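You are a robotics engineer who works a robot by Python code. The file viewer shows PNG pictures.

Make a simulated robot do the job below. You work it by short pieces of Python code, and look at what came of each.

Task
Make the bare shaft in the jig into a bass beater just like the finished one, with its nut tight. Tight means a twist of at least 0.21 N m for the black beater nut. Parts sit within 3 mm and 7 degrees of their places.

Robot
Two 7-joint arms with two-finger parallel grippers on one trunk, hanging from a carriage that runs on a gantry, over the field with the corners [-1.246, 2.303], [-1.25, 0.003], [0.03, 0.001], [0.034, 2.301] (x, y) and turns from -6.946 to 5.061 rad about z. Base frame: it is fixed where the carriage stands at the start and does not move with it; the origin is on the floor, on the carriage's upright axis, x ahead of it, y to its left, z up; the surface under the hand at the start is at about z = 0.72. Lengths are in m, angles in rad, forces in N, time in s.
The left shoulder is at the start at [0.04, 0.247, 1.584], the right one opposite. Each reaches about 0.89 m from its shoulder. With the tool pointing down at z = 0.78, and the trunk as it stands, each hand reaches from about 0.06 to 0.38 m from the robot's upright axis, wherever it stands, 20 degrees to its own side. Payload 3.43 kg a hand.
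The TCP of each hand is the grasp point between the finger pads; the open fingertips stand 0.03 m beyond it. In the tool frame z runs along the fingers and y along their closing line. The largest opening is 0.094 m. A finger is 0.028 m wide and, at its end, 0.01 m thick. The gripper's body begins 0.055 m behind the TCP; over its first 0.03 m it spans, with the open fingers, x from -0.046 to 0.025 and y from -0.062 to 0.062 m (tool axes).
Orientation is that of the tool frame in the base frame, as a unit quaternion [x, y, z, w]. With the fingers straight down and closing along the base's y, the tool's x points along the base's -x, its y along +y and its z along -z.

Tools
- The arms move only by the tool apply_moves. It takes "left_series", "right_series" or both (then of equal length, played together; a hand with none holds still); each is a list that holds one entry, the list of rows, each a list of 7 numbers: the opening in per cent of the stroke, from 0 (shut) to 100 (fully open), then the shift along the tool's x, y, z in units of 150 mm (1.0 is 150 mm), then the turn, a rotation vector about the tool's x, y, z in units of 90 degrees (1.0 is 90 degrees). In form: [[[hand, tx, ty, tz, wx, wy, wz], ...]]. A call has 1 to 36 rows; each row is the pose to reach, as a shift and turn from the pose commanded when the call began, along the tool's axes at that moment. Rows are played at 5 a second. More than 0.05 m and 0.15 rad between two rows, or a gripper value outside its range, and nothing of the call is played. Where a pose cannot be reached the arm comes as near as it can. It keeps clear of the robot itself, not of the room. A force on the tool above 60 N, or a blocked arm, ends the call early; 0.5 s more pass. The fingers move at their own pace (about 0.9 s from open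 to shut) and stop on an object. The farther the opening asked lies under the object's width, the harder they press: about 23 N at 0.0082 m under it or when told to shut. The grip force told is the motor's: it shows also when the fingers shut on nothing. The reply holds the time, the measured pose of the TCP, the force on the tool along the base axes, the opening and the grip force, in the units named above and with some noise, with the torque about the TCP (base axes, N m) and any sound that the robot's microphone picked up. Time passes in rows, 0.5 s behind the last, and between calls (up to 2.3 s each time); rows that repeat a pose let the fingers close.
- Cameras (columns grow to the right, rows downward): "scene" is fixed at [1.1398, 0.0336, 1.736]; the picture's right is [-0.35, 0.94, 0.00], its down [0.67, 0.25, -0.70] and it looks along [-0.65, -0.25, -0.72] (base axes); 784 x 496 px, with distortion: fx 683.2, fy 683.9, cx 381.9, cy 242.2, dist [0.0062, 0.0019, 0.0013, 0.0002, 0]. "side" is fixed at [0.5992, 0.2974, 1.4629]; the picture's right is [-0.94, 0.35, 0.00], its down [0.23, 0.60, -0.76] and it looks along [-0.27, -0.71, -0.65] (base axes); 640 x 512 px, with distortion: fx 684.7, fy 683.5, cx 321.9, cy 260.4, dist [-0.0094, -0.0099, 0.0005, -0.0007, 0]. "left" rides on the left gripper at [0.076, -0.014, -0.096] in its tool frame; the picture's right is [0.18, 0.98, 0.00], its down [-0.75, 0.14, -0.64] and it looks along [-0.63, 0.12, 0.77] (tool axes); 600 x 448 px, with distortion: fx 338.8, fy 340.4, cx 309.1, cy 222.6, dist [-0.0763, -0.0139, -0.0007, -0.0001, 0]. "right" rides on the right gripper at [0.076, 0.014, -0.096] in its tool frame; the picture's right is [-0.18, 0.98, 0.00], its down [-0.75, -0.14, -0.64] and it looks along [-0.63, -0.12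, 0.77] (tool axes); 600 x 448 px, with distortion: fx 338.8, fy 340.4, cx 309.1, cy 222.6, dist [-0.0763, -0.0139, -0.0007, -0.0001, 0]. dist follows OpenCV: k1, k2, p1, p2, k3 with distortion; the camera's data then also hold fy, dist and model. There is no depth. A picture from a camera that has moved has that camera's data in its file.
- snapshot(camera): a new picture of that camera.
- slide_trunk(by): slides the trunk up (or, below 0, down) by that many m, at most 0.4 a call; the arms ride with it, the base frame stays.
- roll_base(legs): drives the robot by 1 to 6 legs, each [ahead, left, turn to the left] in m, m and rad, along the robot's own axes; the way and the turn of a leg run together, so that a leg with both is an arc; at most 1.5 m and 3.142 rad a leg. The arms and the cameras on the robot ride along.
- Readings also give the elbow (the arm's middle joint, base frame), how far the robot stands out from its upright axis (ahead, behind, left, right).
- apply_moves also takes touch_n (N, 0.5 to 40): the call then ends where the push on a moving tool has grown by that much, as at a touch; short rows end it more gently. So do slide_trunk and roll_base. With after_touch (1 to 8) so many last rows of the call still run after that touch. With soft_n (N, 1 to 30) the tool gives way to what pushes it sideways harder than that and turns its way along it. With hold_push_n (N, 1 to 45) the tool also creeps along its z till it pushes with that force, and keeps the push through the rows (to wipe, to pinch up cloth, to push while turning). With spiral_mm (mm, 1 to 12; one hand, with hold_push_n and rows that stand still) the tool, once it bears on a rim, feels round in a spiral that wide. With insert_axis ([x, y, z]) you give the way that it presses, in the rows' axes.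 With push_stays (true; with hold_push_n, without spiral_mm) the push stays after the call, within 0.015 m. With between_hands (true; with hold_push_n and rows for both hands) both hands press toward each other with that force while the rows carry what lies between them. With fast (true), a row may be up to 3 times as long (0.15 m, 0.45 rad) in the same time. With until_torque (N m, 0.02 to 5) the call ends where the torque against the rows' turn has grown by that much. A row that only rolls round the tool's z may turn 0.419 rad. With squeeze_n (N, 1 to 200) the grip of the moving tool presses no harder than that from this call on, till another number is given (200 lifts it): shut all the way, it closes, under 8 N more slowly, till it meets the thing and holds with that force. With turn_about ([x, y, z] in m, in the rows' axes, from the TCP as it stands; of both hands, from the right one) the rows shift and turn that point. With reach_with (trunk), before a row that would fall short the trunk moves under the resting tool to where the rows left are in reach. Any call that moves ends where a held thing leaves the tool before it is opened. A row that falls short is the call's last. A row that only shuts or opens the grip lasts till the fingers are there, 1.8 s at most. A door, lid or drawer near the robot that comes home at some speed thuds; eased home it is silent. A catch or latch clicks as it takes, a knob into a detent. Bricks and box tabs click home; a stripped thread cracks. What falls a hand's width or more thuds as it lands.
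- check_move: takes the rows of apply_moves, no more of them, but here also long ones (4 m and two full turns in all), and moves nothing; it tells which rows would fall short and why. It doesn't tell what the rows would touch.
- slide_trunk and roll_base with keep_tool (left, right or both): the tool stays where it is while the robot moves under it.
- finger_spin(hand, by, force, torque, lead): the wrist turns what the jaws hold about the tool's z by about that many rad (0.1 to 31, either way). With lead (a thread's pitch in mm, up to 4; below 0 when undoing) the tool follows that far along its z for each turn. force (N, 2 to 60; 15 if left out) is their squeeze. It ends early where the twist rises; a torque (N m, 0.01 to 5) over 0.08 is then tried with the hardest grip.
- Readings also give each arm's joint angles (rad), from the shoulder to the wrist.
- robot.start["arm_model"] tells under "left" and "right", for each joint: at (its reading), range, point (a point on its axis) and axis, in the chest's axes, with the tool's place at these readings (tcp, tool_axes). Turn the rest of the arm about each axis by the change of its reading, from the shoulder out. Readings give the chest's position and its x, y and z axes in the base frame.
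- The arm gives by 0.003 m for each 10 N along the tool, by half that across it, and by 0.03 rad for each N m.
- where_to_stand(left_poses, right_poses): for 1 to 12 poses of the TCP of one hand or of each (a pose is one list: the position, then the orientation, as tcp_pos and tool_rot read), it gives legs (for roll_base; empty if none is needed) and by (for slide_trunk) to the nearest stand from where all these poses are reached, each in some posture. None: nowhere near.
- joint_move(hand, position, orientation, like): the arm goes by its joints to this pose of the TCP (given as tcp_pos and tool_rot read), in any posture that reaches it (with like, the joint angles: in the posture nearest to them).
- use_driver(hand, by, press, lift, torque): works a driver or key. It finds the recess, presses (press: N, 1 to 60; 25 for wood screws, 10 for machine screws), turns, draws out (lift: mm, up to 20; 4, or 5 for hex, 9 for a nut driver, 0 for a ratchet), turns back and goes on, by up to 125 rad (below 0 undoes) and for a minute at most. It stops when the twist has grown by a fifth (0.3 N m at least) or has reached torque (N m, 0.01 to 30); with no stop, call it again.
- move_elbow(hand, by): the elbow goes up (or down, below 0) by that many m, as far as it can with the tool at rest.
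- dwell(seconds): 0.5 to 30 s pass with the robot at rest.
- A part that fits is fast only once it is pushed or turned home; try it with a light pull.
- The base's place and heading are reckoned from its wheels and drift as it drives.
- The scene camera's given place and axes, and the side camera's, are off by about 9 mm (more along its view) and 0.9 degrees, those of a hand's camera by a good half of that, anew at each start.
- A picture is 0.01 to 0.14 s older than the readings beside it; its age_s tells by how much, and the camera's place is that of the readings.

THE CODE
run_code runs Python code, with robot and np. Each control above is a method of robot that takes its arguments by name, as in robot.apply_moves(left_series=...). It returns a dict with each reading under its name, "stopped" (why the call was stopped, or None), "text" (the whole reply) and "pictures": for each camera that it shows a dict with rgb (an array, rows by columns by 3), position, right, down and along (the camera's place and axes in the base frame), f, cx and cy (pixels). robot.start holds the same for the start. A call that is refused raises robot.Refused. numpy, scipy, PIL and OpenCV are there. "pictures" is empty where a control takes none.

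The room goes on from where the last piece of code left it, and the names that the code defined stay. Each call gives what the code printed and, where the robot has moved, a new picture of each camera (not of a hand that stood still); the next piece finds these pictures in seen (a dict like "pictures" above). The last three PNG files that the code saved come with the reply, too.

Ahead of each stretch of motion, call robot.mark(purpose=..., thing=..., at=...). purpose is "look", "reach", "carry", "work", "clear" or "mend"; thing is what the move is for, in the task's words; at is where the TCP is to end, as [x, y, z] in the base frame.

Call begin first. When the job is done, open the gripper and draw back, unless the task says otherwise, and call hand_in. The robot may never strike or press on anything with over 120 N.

Request:
begin()

```text
The code runs in /workdir/runs/start0.
time_s: 0.0
left_tcp_pos: [0.3848, -0.0731, 1.0974]
left_tool_rot: [0.001, 1.0, 0.0, 0.001]
left_force: [1.2, -0.3, 0.4]
left_torque: [-0.01, 0.01, 0.0]
left_gripper_width: 0.094
left_finger_force: 0.1
left_joint angles: [0.178, -0.157, -0.752, 1.489, 0.061, -1.726, 0.705]
left_elbow: [0.1198, 0.1722, 1.2653]
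right_tcp_pos: [0.2568, -0.2962, 1.1309]
right_tool_rot: [-0.001, 1.0, 0.0, 0.001]
right_force: [-0.2, -0.7, 0.7]
right_torque: [0.02, -0.01, 0.01]
right_gripper_width: 0.094
right_finger_force: 0.1
right_joint angles: [-0.504, -0.063, 0.161, 2.297, 0.103, -1.791, -0.272]
right_elbow: [-0.0961, -0.2298, 1.2728]
trunk travel left (down, up): [-0.738, 0.043]
robot x, y, heading: [0.0009, 0.0025, 0.0]
stands out: [0.439, 0.164, 0.312, 0.36]
chest position: [0.0005, 0.0017, 1.584]
chest axes: [[1.0, 0.0, 0.0], [0.0, 1.0, 0.0], [0.0, 0.0, 1.0]]
at 0 s; pictures: scene, right, left, side
```

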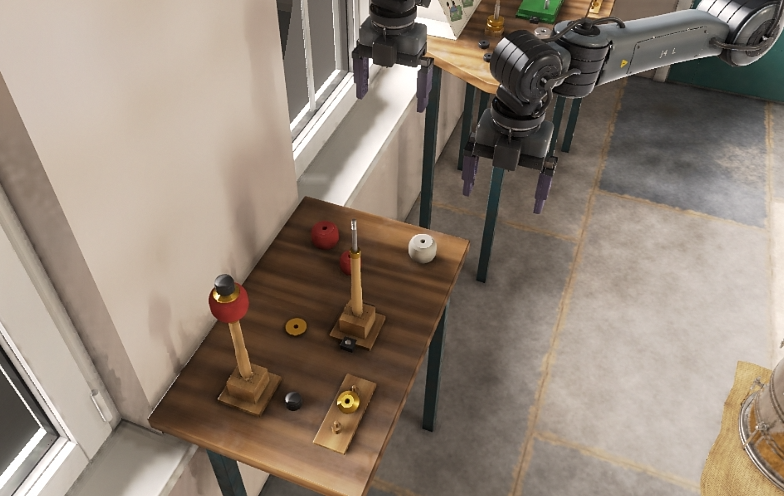

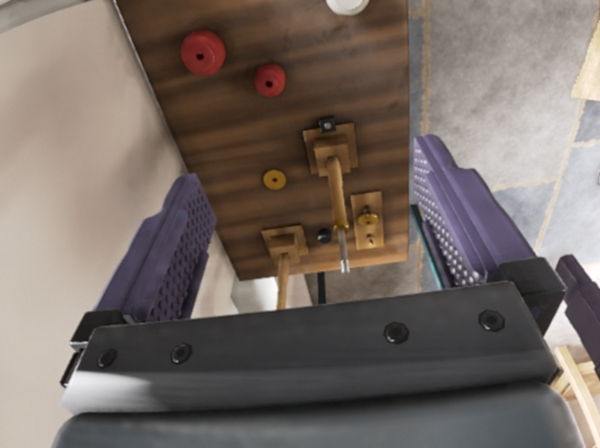

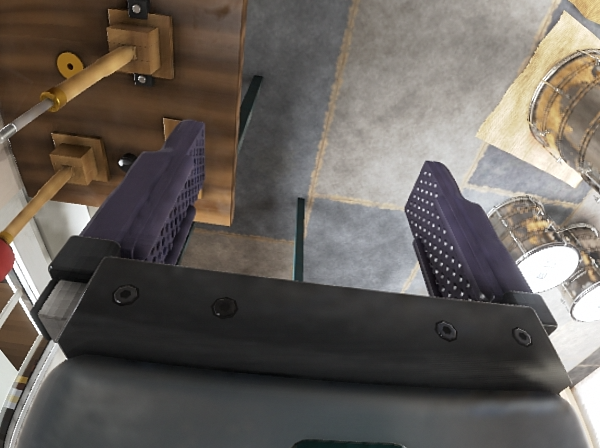

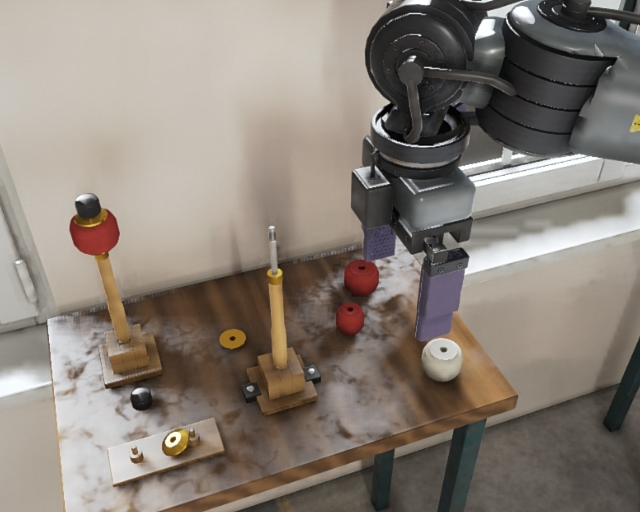

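```python
from PIL import Image
import cv2, os
print(robot.start.keys())
P=robot.start['pictures']
for k,v in P.items():
    print(k,{a:(b if a!='rgb' else b.shape) for a,b in v.items()})
    Image.fromarray(v['rgb']).save(f'start_{k}.png')
def crop(p,box,s,name):
    im=Image.fromarray(p['rgb']).crop(box)
    im=im.resize((int(im.width*s),int(im.height*s)),Image.BICUBIC); im.save(name)
crop(P['scene'],(180,190,480,470),4,'a.png')
crop(P['side'],(40,170,480,500),3,'b.png')
crop(P['right'],(160,0,420,300),4,'c.png')
print(robot.start['arm_model'])
print(os.getcwd())
```

```text
dict_keys(['stopped', 'text', 'time_s', 'left_tcp_pos', 'left_tool_rot', 'left_force', 'left_torque', 'left_gripper_width', 'left_finger_force', 'left_joint angles', 'left_elbow', 'right_tcp_pos', 'right_tool_rot', 'right_force', 'right_torque', 'right_gripper_width', 'right_finger_force', 'right_joint angles', 'right_elbow', 'trunk travel left (down, up)', 'robot x, y, heading', 'stands out', 'chest position', 'chest axes', 'pictures', 'arm_model'])
scene {'position': array([1.1398, 0.0336, 1.736 ]), 'right': array([-0.353 ,  0.9356,  0.    ]), 'down': array([ 0.6713,  0.2533, -0.6965]), 'along': array([-0.6517, -0.2459, -0.7175]), 'f': 683.2, 'cx': 381.9, 'cy': 242.2, 'fy': 683.9, 'dist': array([0.0062, 0.0019, 0.0013, 0.0002, 0.    ]), 'model': 'radial', 'age_s': 0.039, 'rgb': (496, 784, 3)}
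right {'position': array([ 0.1781, -0.2822,  1.2279]), 'right': array([ 0.1845,  0.9828, -0.    ]), 'down': array([ 0.7539, -0.1414,  0.6416]), 'along': array([ 0.6306, -0.1184, -0.767 ]), 'f': 338.8, 'cx': 309.1, 'cy': 222.6, 'fy': 340.4, 'dist': array([-0.0763, -0.0139, -0.0007, -0.0001,  0.    ]), 'model': 'radial', 'age_s': 0.046, 'rgb': (448, 600, 3)}
left {'position': array([ 0.31  , -0.0888,  1.1918]), 'right': array([-1.841e-01,  9.829e-01, -1.000e-04]), 'down': array([0.7526, 0.1411, 0.6432]), 'along': array([ 0.6322,  0.1184, -0.7657]), 'f': 338.8, 'cx': 309.1, 'cy': 222.6, 'fy': 340.4, 'dist': array([-0.0763, -0.0139, -0.0007, -0.0001,  0.    ]), 'model': 'radial', 'age_s': 0.026, 'rgb': (448, 600, 3)}
side {'position': array([0.5992, 0.2974, 1.4629]), 'right': array([-0.936,  0.352,  0.   ]), 'down': array([ 0.2273,  0.6045, -0.7635]), 'along': array([-0.2687, -0.7147, -0.6458]), 'f': 684.7, 'cx': 321.9, 'cy': 260.4, 'fy': 683.5, 'dist': array([-0.0094, -0.0099,  0.0005, -0.0007,  0.    ]), 'model': 'radial', 'age_s': 0.017, 'rgb': (512, 640, 3)}
{'left': {'at': [0.1782, -0.15638, -0.75276, 1.48911, 0.06109, -1.72596, 0.70529], 'range': [[-1.15192, 2.96706], [-0.40143, 2.56563], [-2.56563, 2.56563], [0.03491, 2.51327], [-1.46608, 1.46608], [-2.00713, 2.00713], [-3.00197, 3.00197]], 'point': [[0.04, 0.1732, 0.0], [0.04, 0.2462, 0.0], [0.0578, 0.2304, -0.0988], [0.1212, 0.1723, -0.322], [0.3262, -0.0249, -0.3093], [0.385, -0.075, -0.2972], [0.385, -0.075, -0.3522]], 'axis': [[0.0, -1.0, 0.0], [0.9842, 0.0, 0.1773], [-0.1752, 0.1557, 0.9722], [-0.693, -0.7209, -0.0094], [-0.1175, 0.1001, 0.988], [-0.6483, -0.7614, 0.0], [0.0001, 0.0, 1.0]], 'slides': [False, False, False, False, False, False, False], 'tcp': [0.385, -0.075, -0.4872], 'tool_axes': [[-1.0, 0.0, 0.0001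], [0.0, 1.0, 0.0], [-0.0001, 0.0, -1.0]]}, 'right': {'at': [-0.50405, -0.06353, 0.16092, 2.29598, 0.10332, -1.79001, -0.27245], 'range': [[-1.15192, 2.96706], [-0.40143, 2.56563], [-2.56563, 2.56563], [0.03491, 2.51327], [-1.46608, 1.46608], [-2.00713, 2.00713], [-3.00197, 3.00197]], 'point': [[0.04, -0.1732, 0.0], [0.04, -0.2462, 0.0], [-0.009, -0.2397, -0.0888], [-0.0964, -0.2296, -0.3112], [0.1826, -0.2773, -0.2806], [0.2561, -0.2978, -0.2636], [0.2561, -0.2978, -0.3186]], 'axis': [[0.0, -1.0, 0.0], [-0.8756, 0.0, 0.483], [-0.482, 0.0636, -0.8739], [-0.1707, -0.9851, 0.0225], [0.2094, -0.0585, -0.9761], [-0.2691, -0.9631, 0.0], [-0.0001, 0.0, -1.0]], 'slides': [False, False, False, False, False, False, False], 'tcp': [0.2561, -0.2978, -0.4536], 'tool_axes': [[-1.0, 0.0001, 0.0001], [0.0001, 1.0, 0.0], [-0.0001, 0.0, -1.0]]}}
/workdir/runs/start0
at 0 s; pictures: a.png, b.png, c.png
```

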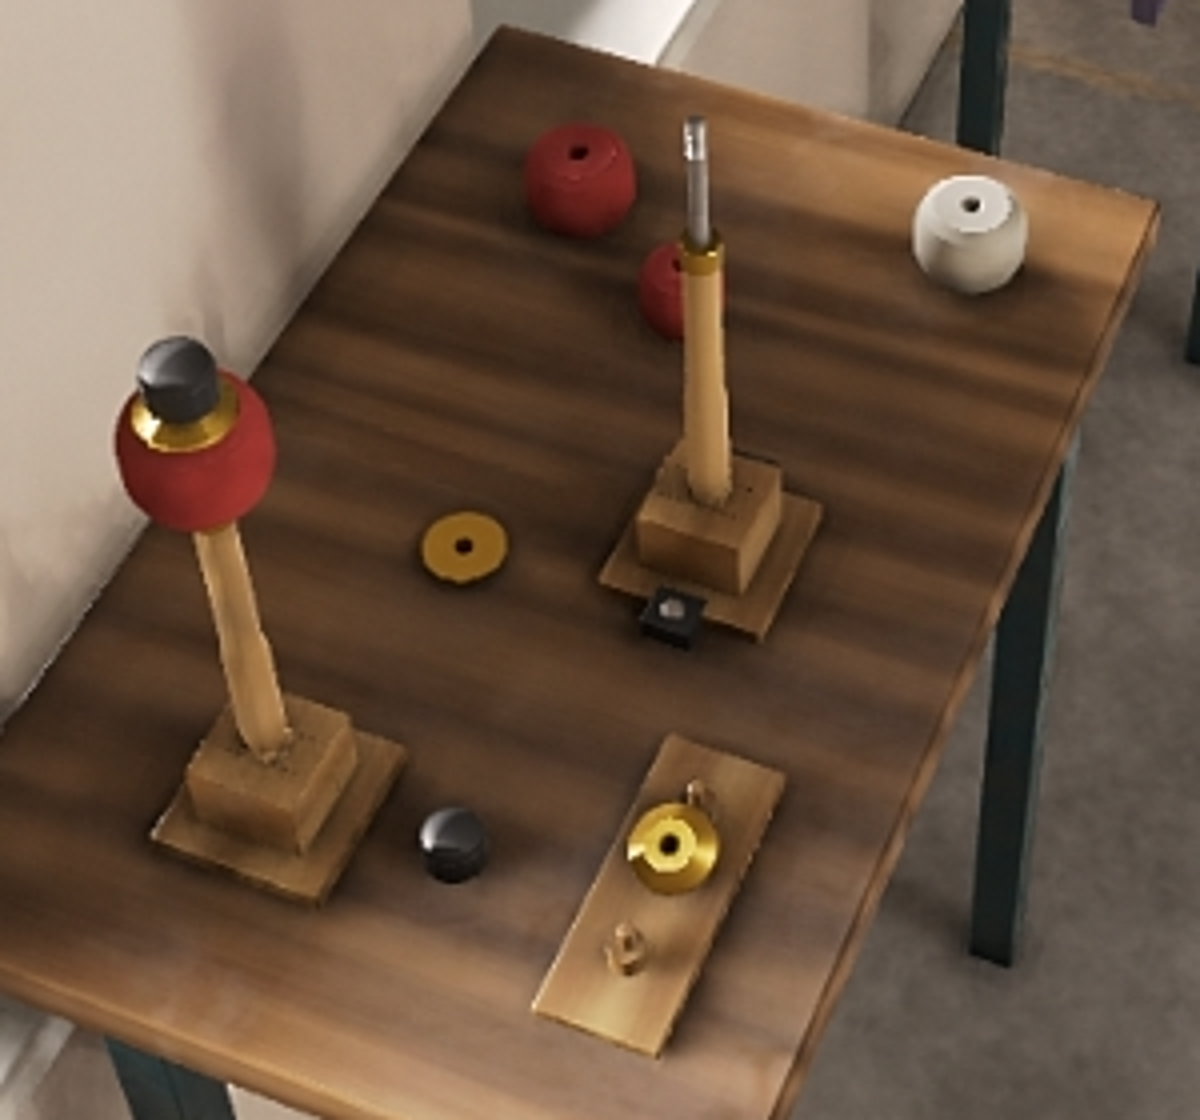

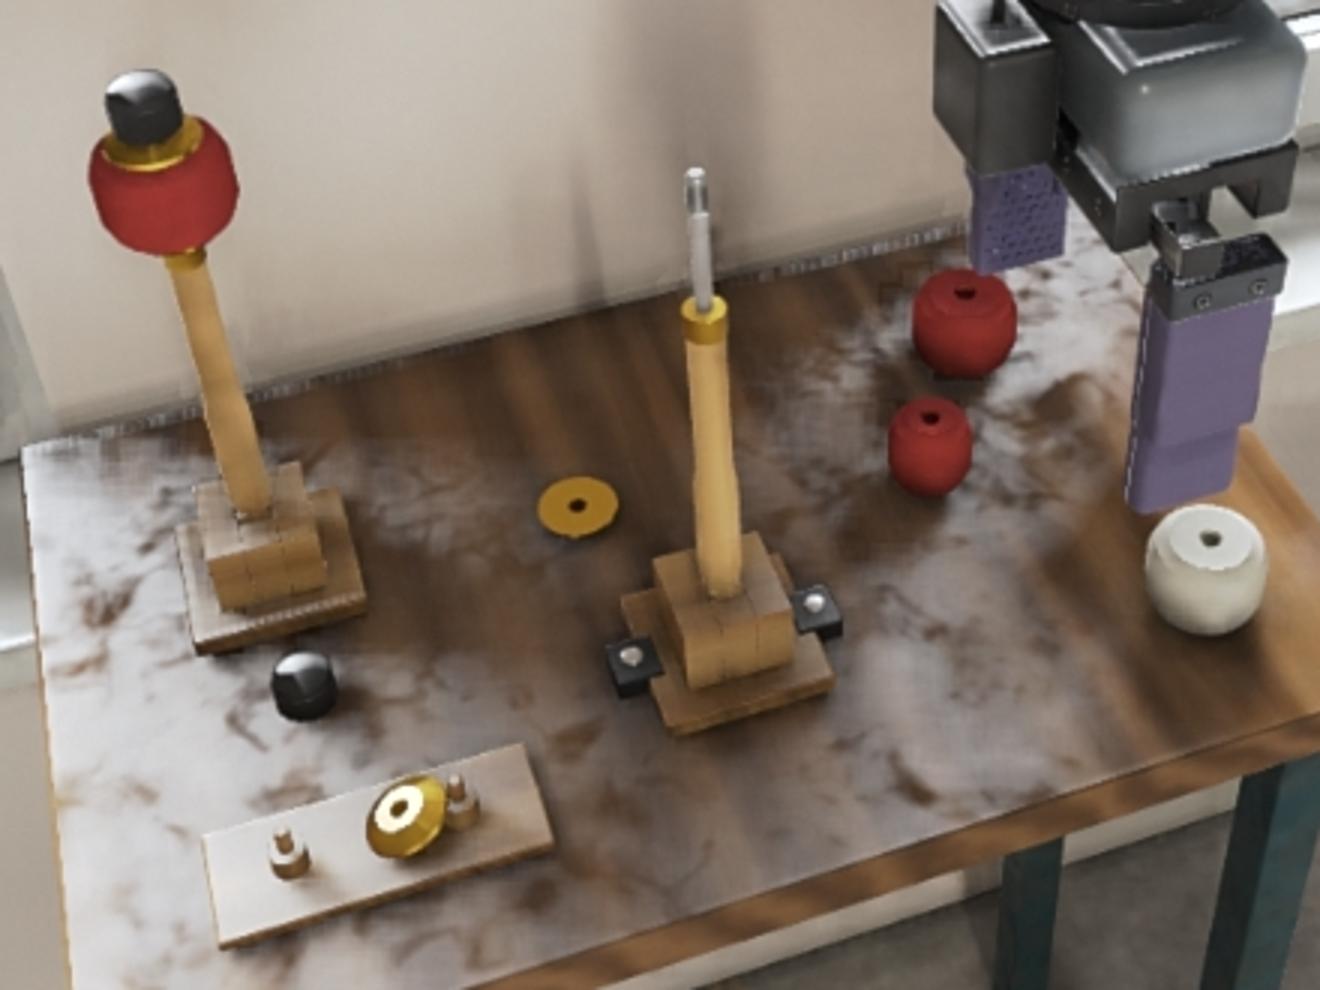

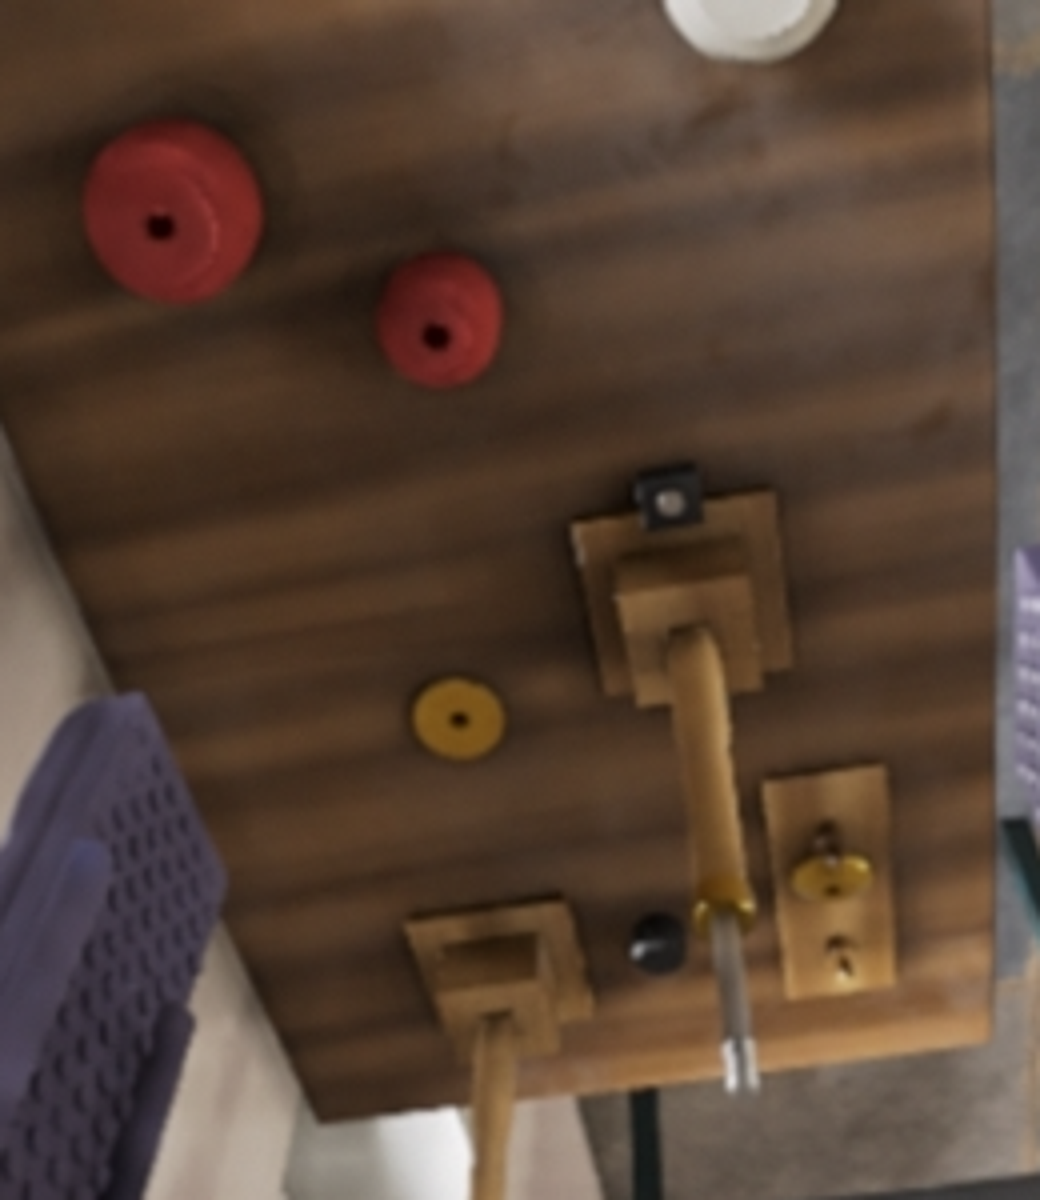

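```python
def crop(p,box,s,name=None):
    im=Image.fromarray(p['rgb']).crop(box)
    im=im.resize((int(im.width*s),int(im.height*s)),Image.LANCZOS)
    if name: im.save(name)
    return im
def mont(ims,name):
    W=sum(i.width for i in ims);H=max(i.height for i in ims)
    o=Image.new('RGB',(W,H));x=0
    for i in ims:o.paste(i,(x,0));x+=i.width
    o.save(name)
mont([crop(P['scene'],(200,265,260,345),10),crop(P['side'],(60,185,130,275),9)],'a.png')
mont([crop(P['scene'],(310,370,380,455),9),crop(P['side'],(120,410,220,480),8)],'b.png')
crop(P['left'],(0,0,240,300),4,'c.png')
```

```text
at 0 s; pictures: a.png, b.png, c.png
```

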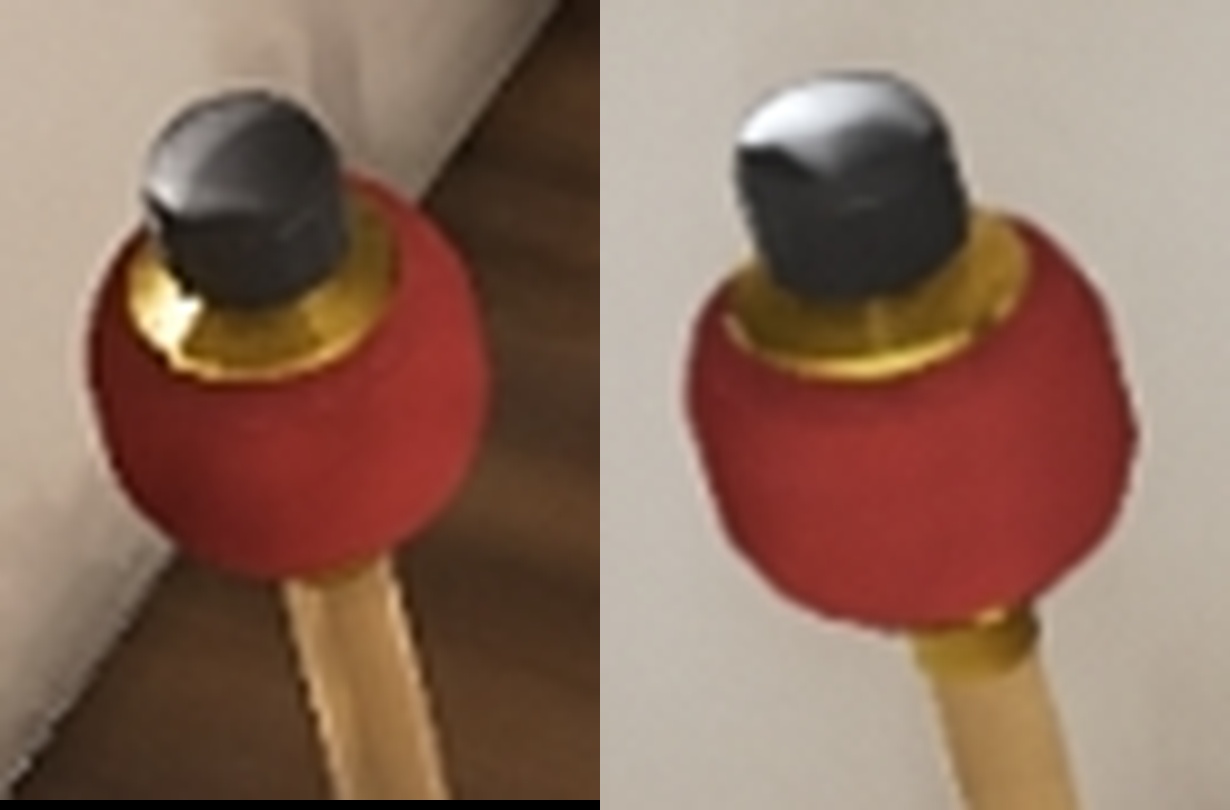

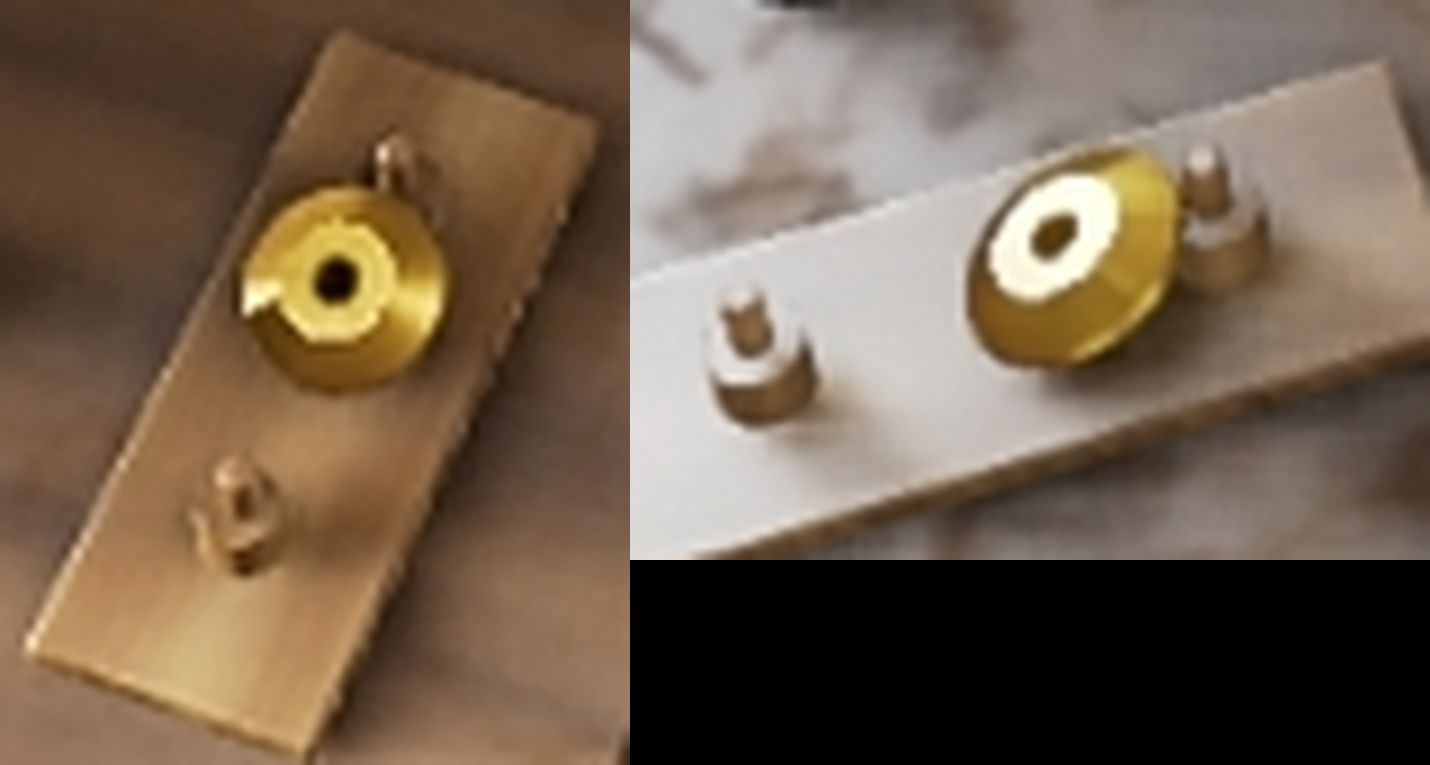

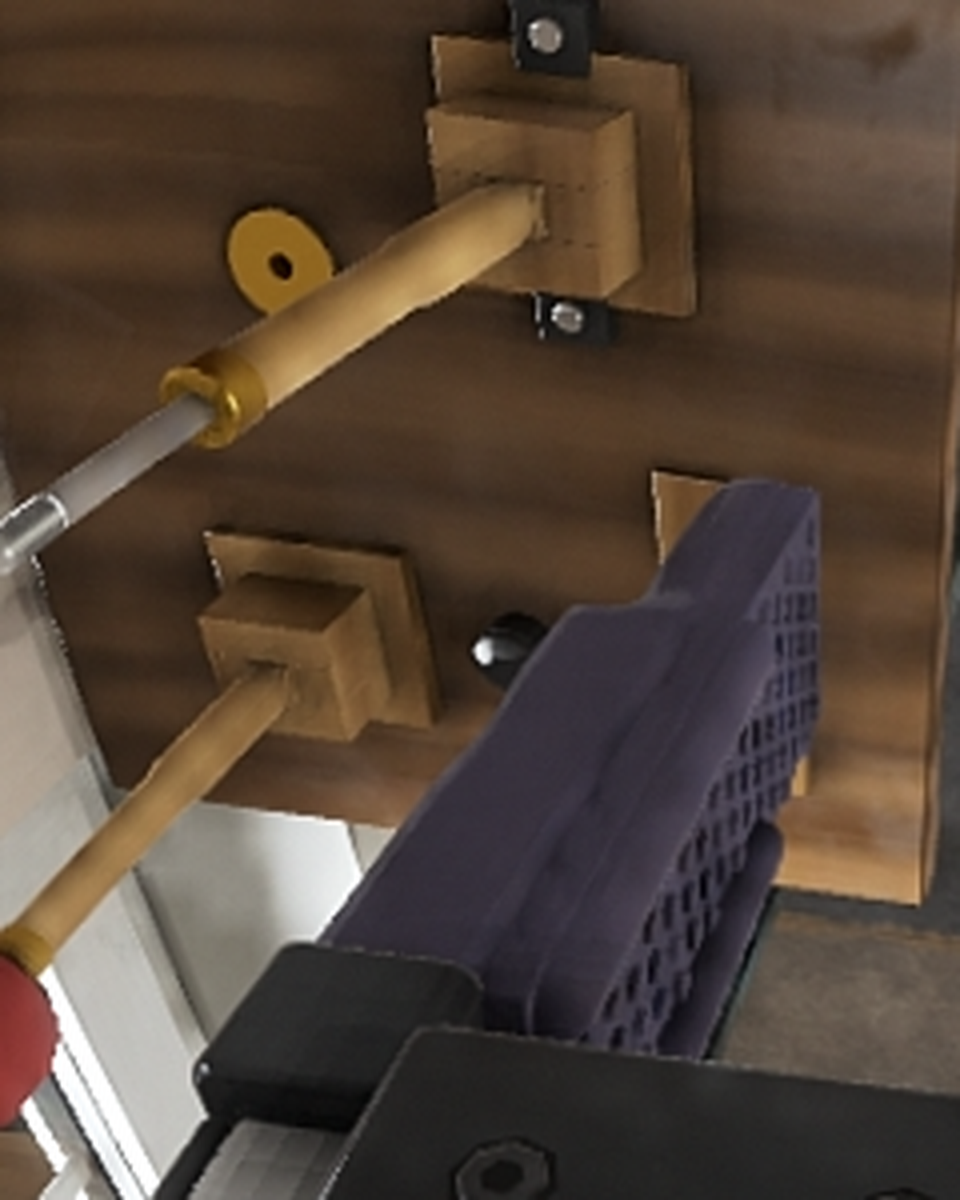

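```python
from scipy.spatial.transform import Rotation as Rot
from scipy.optimize import least_squares
np.set_printoptions(precision=4,suppress=True,linewidth=150)
def avg(cam,n=6):
    ps=[robot.snapshot(camera=cam)['pictures'][cam] for i in range(n)]
    p=dict(ps[0]); p['rgb']=np.mean([q['rgb'].astype(float) for q in ps],0).round().astype(np.uint8)
    for k in ['position','right','down','along']: p[k]=np.mean([q[k] for q in ps],0)
    return p
S0={c:avg(c) for c in ['scene','side','left','right']}
for c in S0: print(c,S0[c]['position'],S0[c]['along'])
from PIL import ImageDraw
def gcrop(p,box,s,step=10,pts=None,name=None):
    im=Image.fromarray(p['rgb']).crop(box).resize((int((box[2]-box[0])*s),int((box[3]-box[1])*s)),Image.BICUBIC)
    d=ImageDraw.Draw(im)
    if step:
      for x in range((box[0]//step+1)*step,box[2],step):
        X=(x-box[0]+.5)*s; d.line([X,0,X,8],fill='cyan'); d.text((X+2,8),str(x),fill='cyan')
      for y in range((box[1]//step+1)*step,box[3],step):
        Y=(y-box[1]+.5)*s; d.line([0,Y,8,Y],fill='cyan'); d.text((10,Y-5),str(y),fill='cyan')
    if pts is not None:
        for u,v in pts:
            X=(u-box[0]+.5)*s;Y=(v-box[1]+.5)*s
            d.ellipse([X-1.2,Y-1.2,X+1.2,Y+1.2],fill=(0,255,0))
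    if name: im.save(name)
    return im
mont([gcrop(S0['scene'],(275,305,320,350),12),gcrop(S0['side'],(210,318,255,363),12),gcrop(S0['left'],(48,44,93,89),12)],'a.png')
mont([gcrop(S0['scene'],(200,265,260,345),10),gcrop(S0['side'],(60,185,130,275),9),gcrop(S0['left'],(0,220,40,290),11)],'b.png')
```

```text
scene [1.1398 0.0336 1.736 ] [-0.6517 -0.2459 -0.7175]
side [0.5992 0.2974 1.4629] [-0.2687 -0.7147 -0.6458]
left [ 0.31   -0.0888  1.1918] [ 0.6322  0.1184 -0.7657]
right [ 0.1781 -0.2822  1.2279] [ 0.6306 -0.1184 -0.767 ]
at 0 s; pictures: a.png, b.png
```

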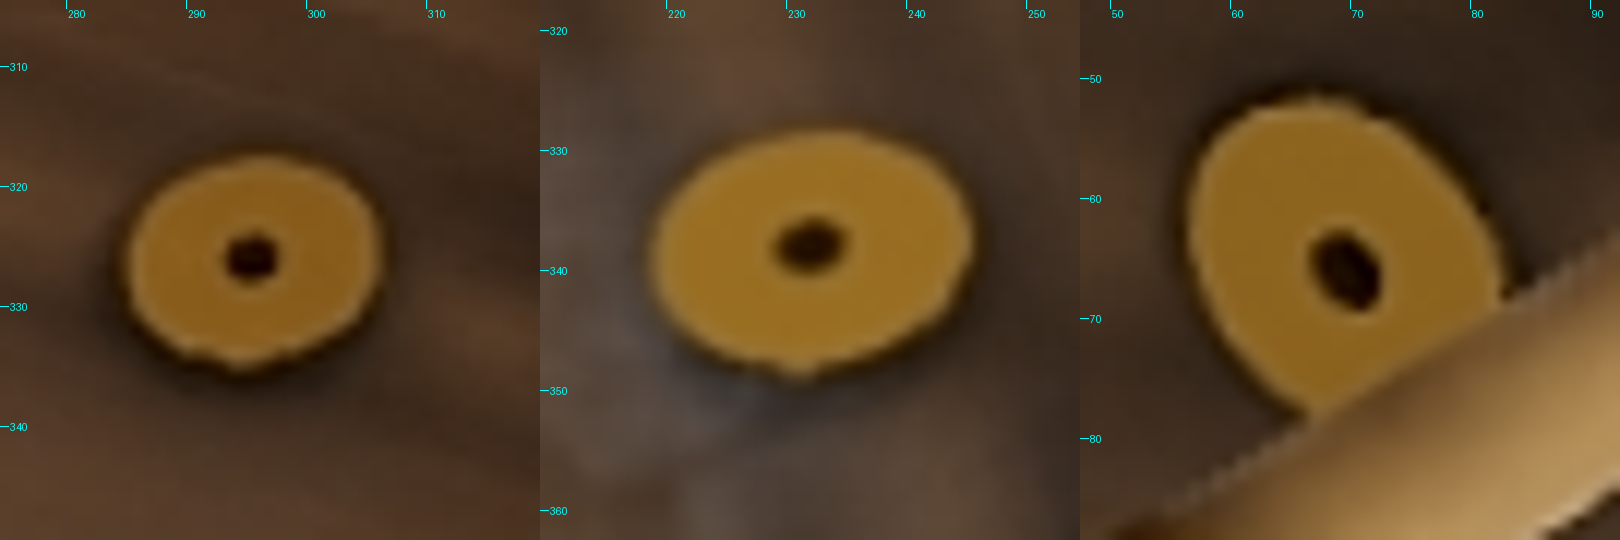

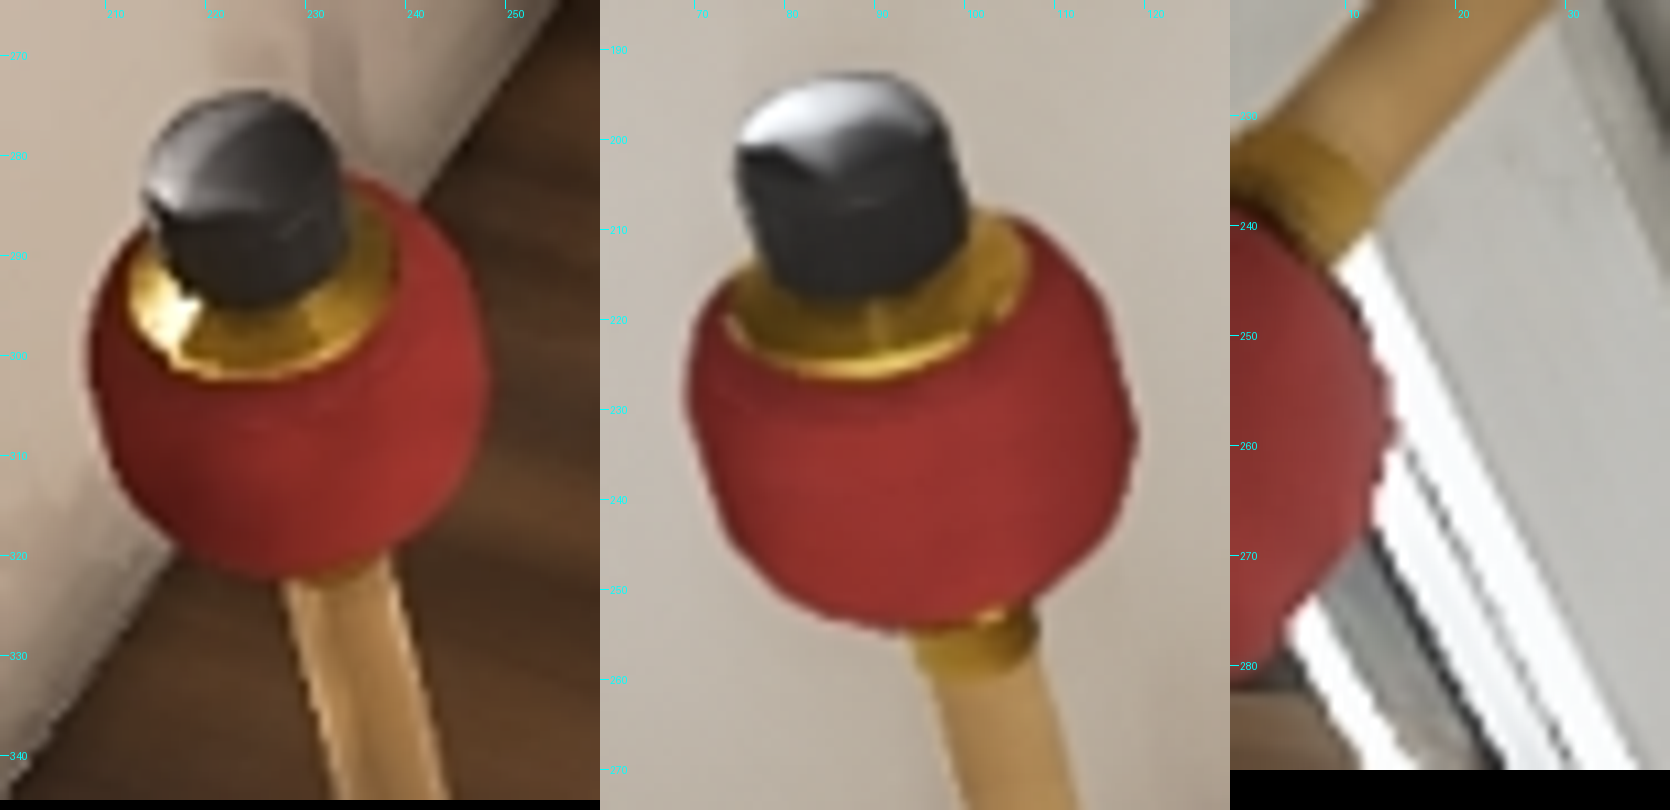

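```python
gcrop(S0['scene'],(295,205,455,365),8,name='a.png')
gcrop(S0['side'],(225,215,475,425),6,name='b.png')
gcrop(S0['right'],(175,20,395,290),5,name='c.png')
```

```text
at 0 s; pictures: a.png, b.png, c.png
```

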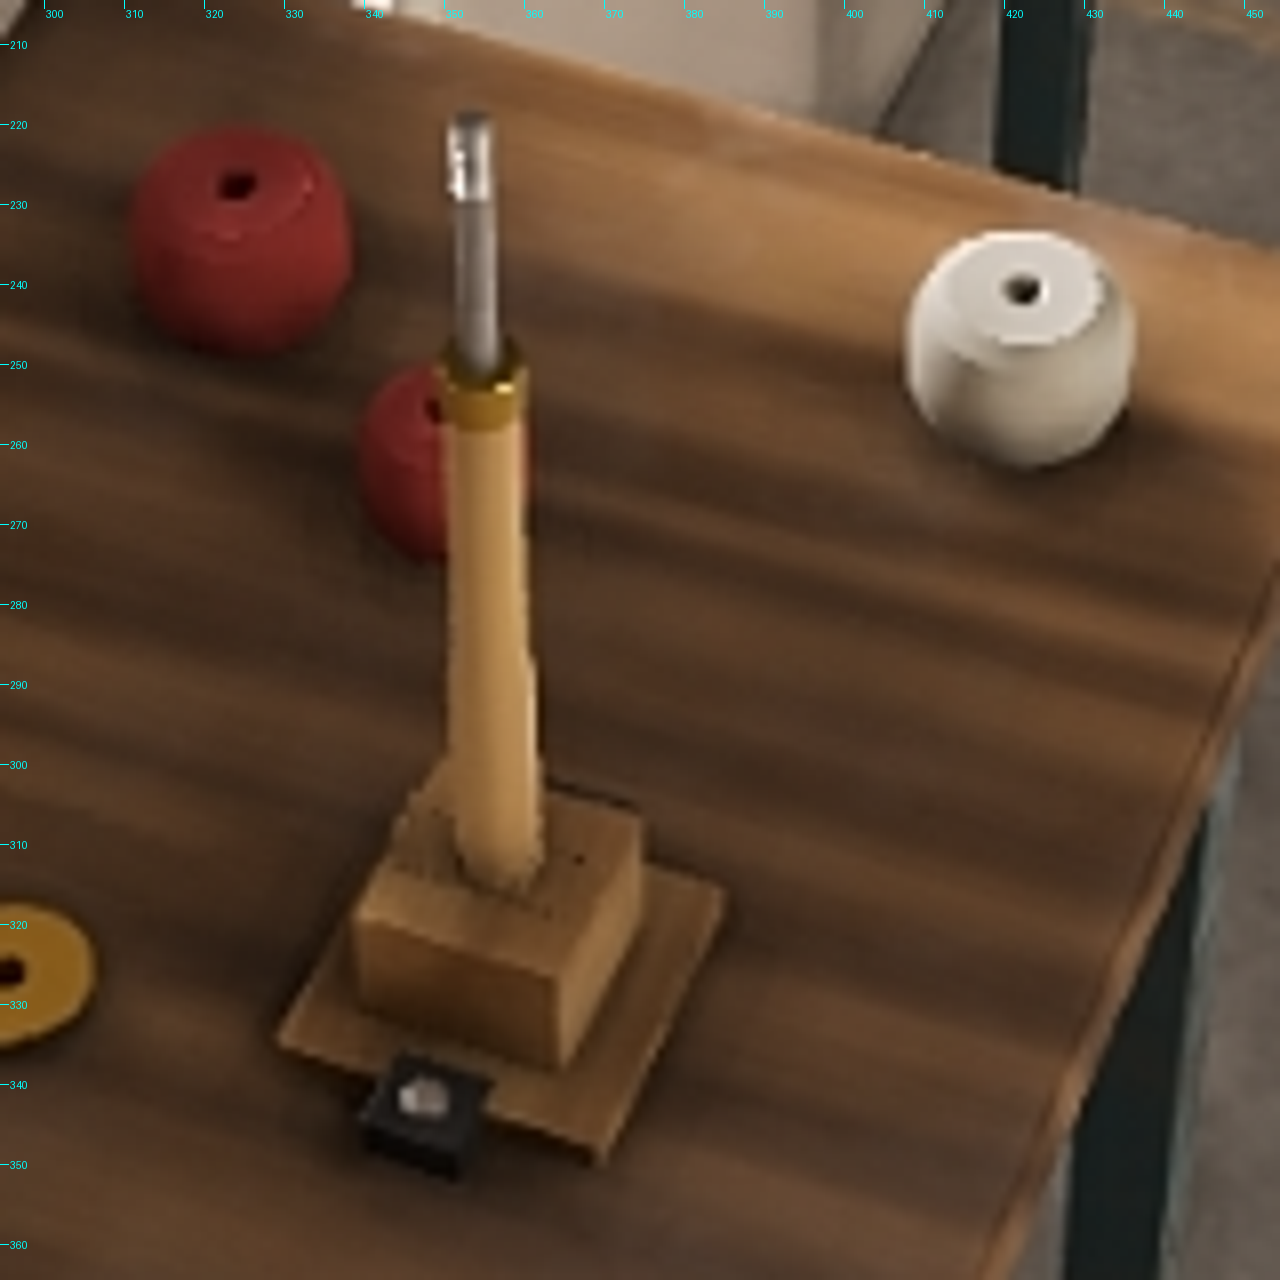

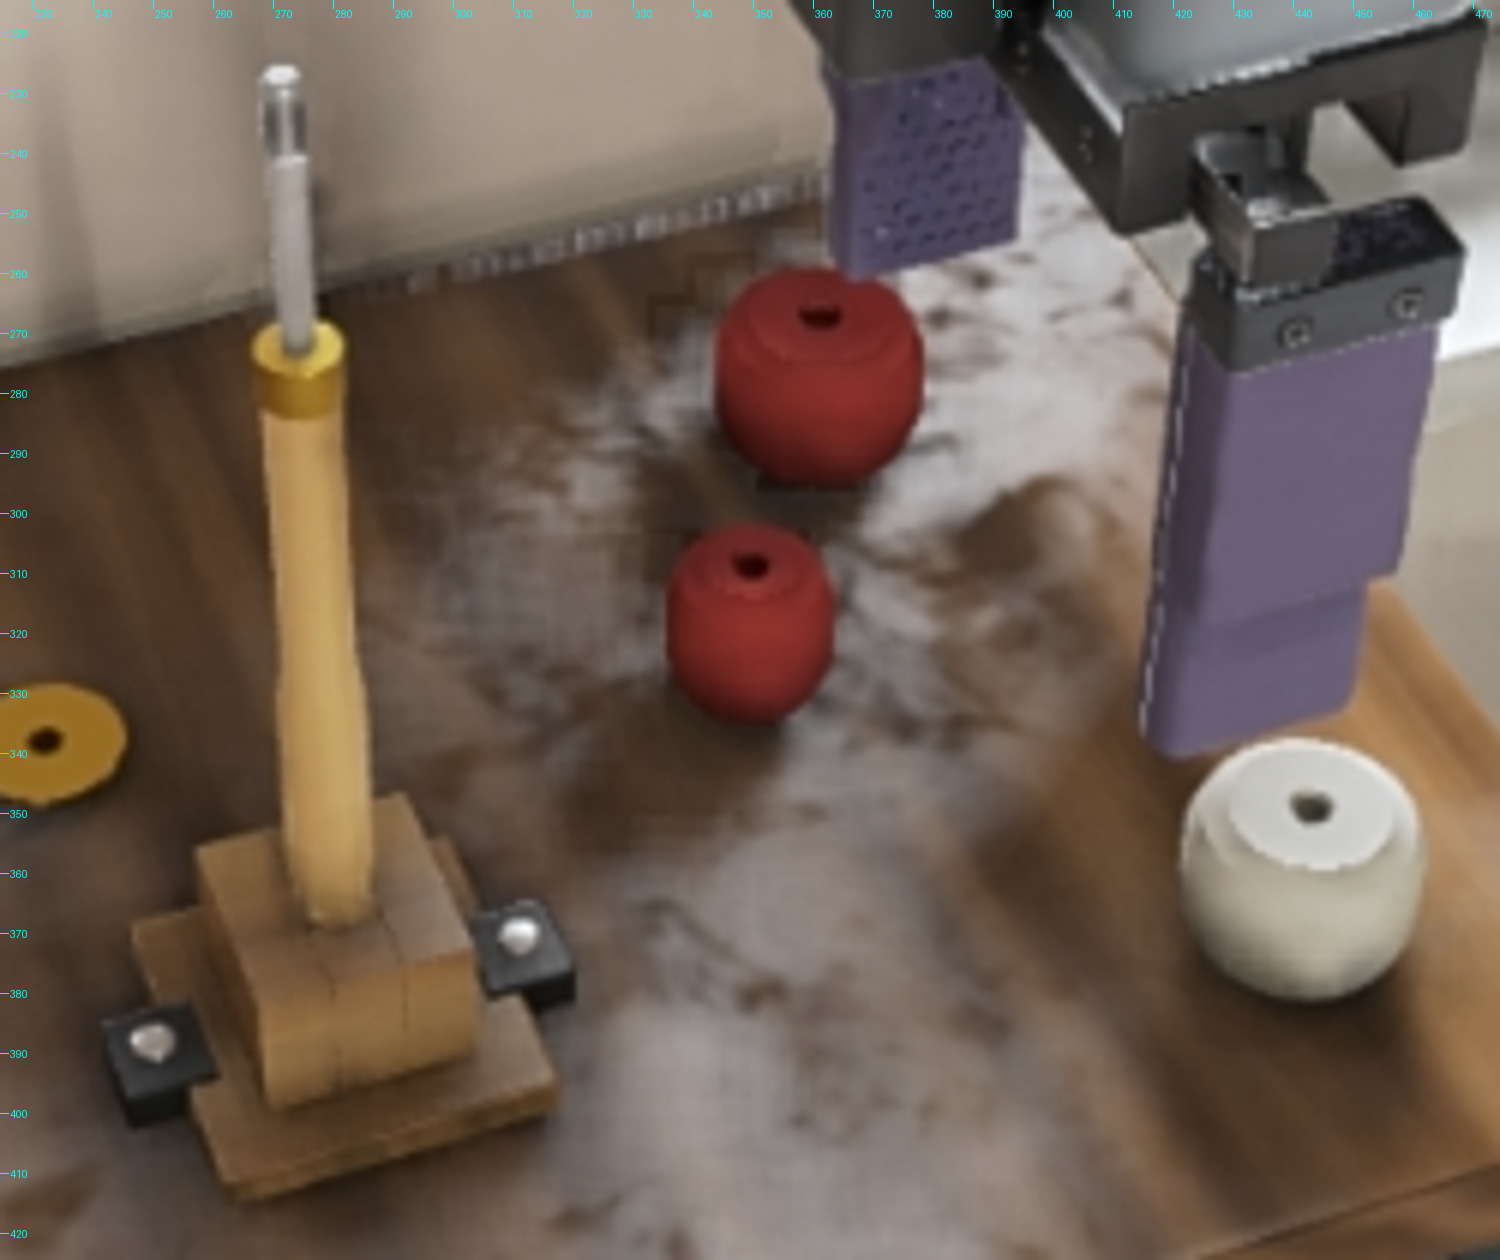

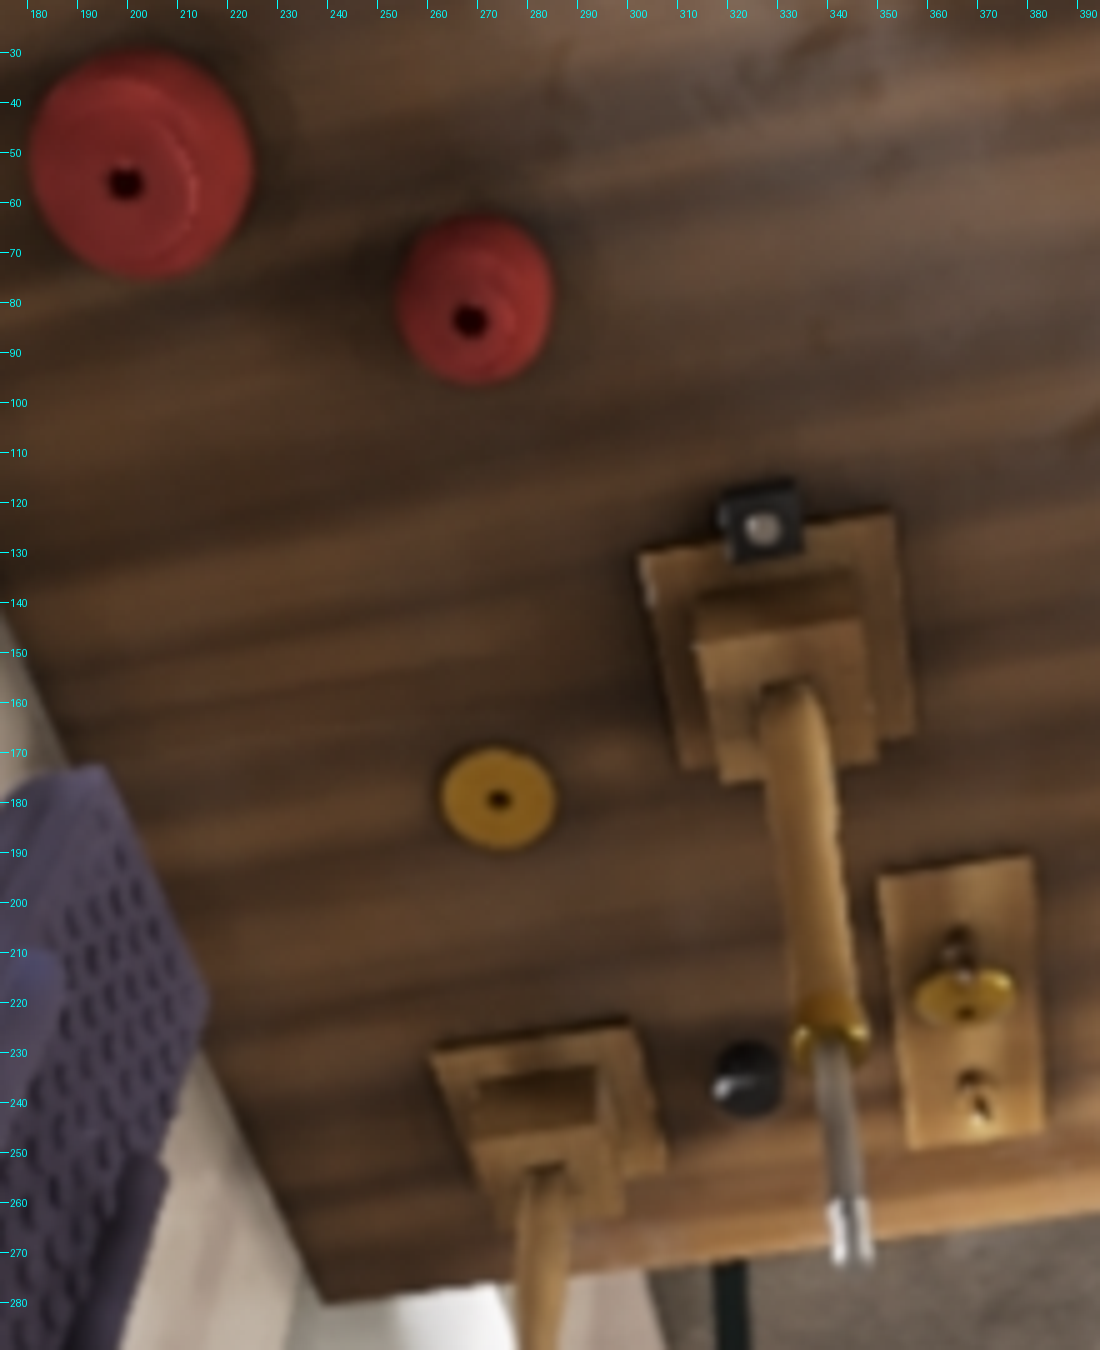

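```python
gcrop(S0['scene'],(210,355,385,460),8,name='a.png')
gcrop(S0['side'],(90,320,235,495),8,name='b.png')
gcrop(S0['left'],(0,0,190,200),7,name='c.png')
```

```text
at 0 s; pictures: a.png, b.png, c.png
```

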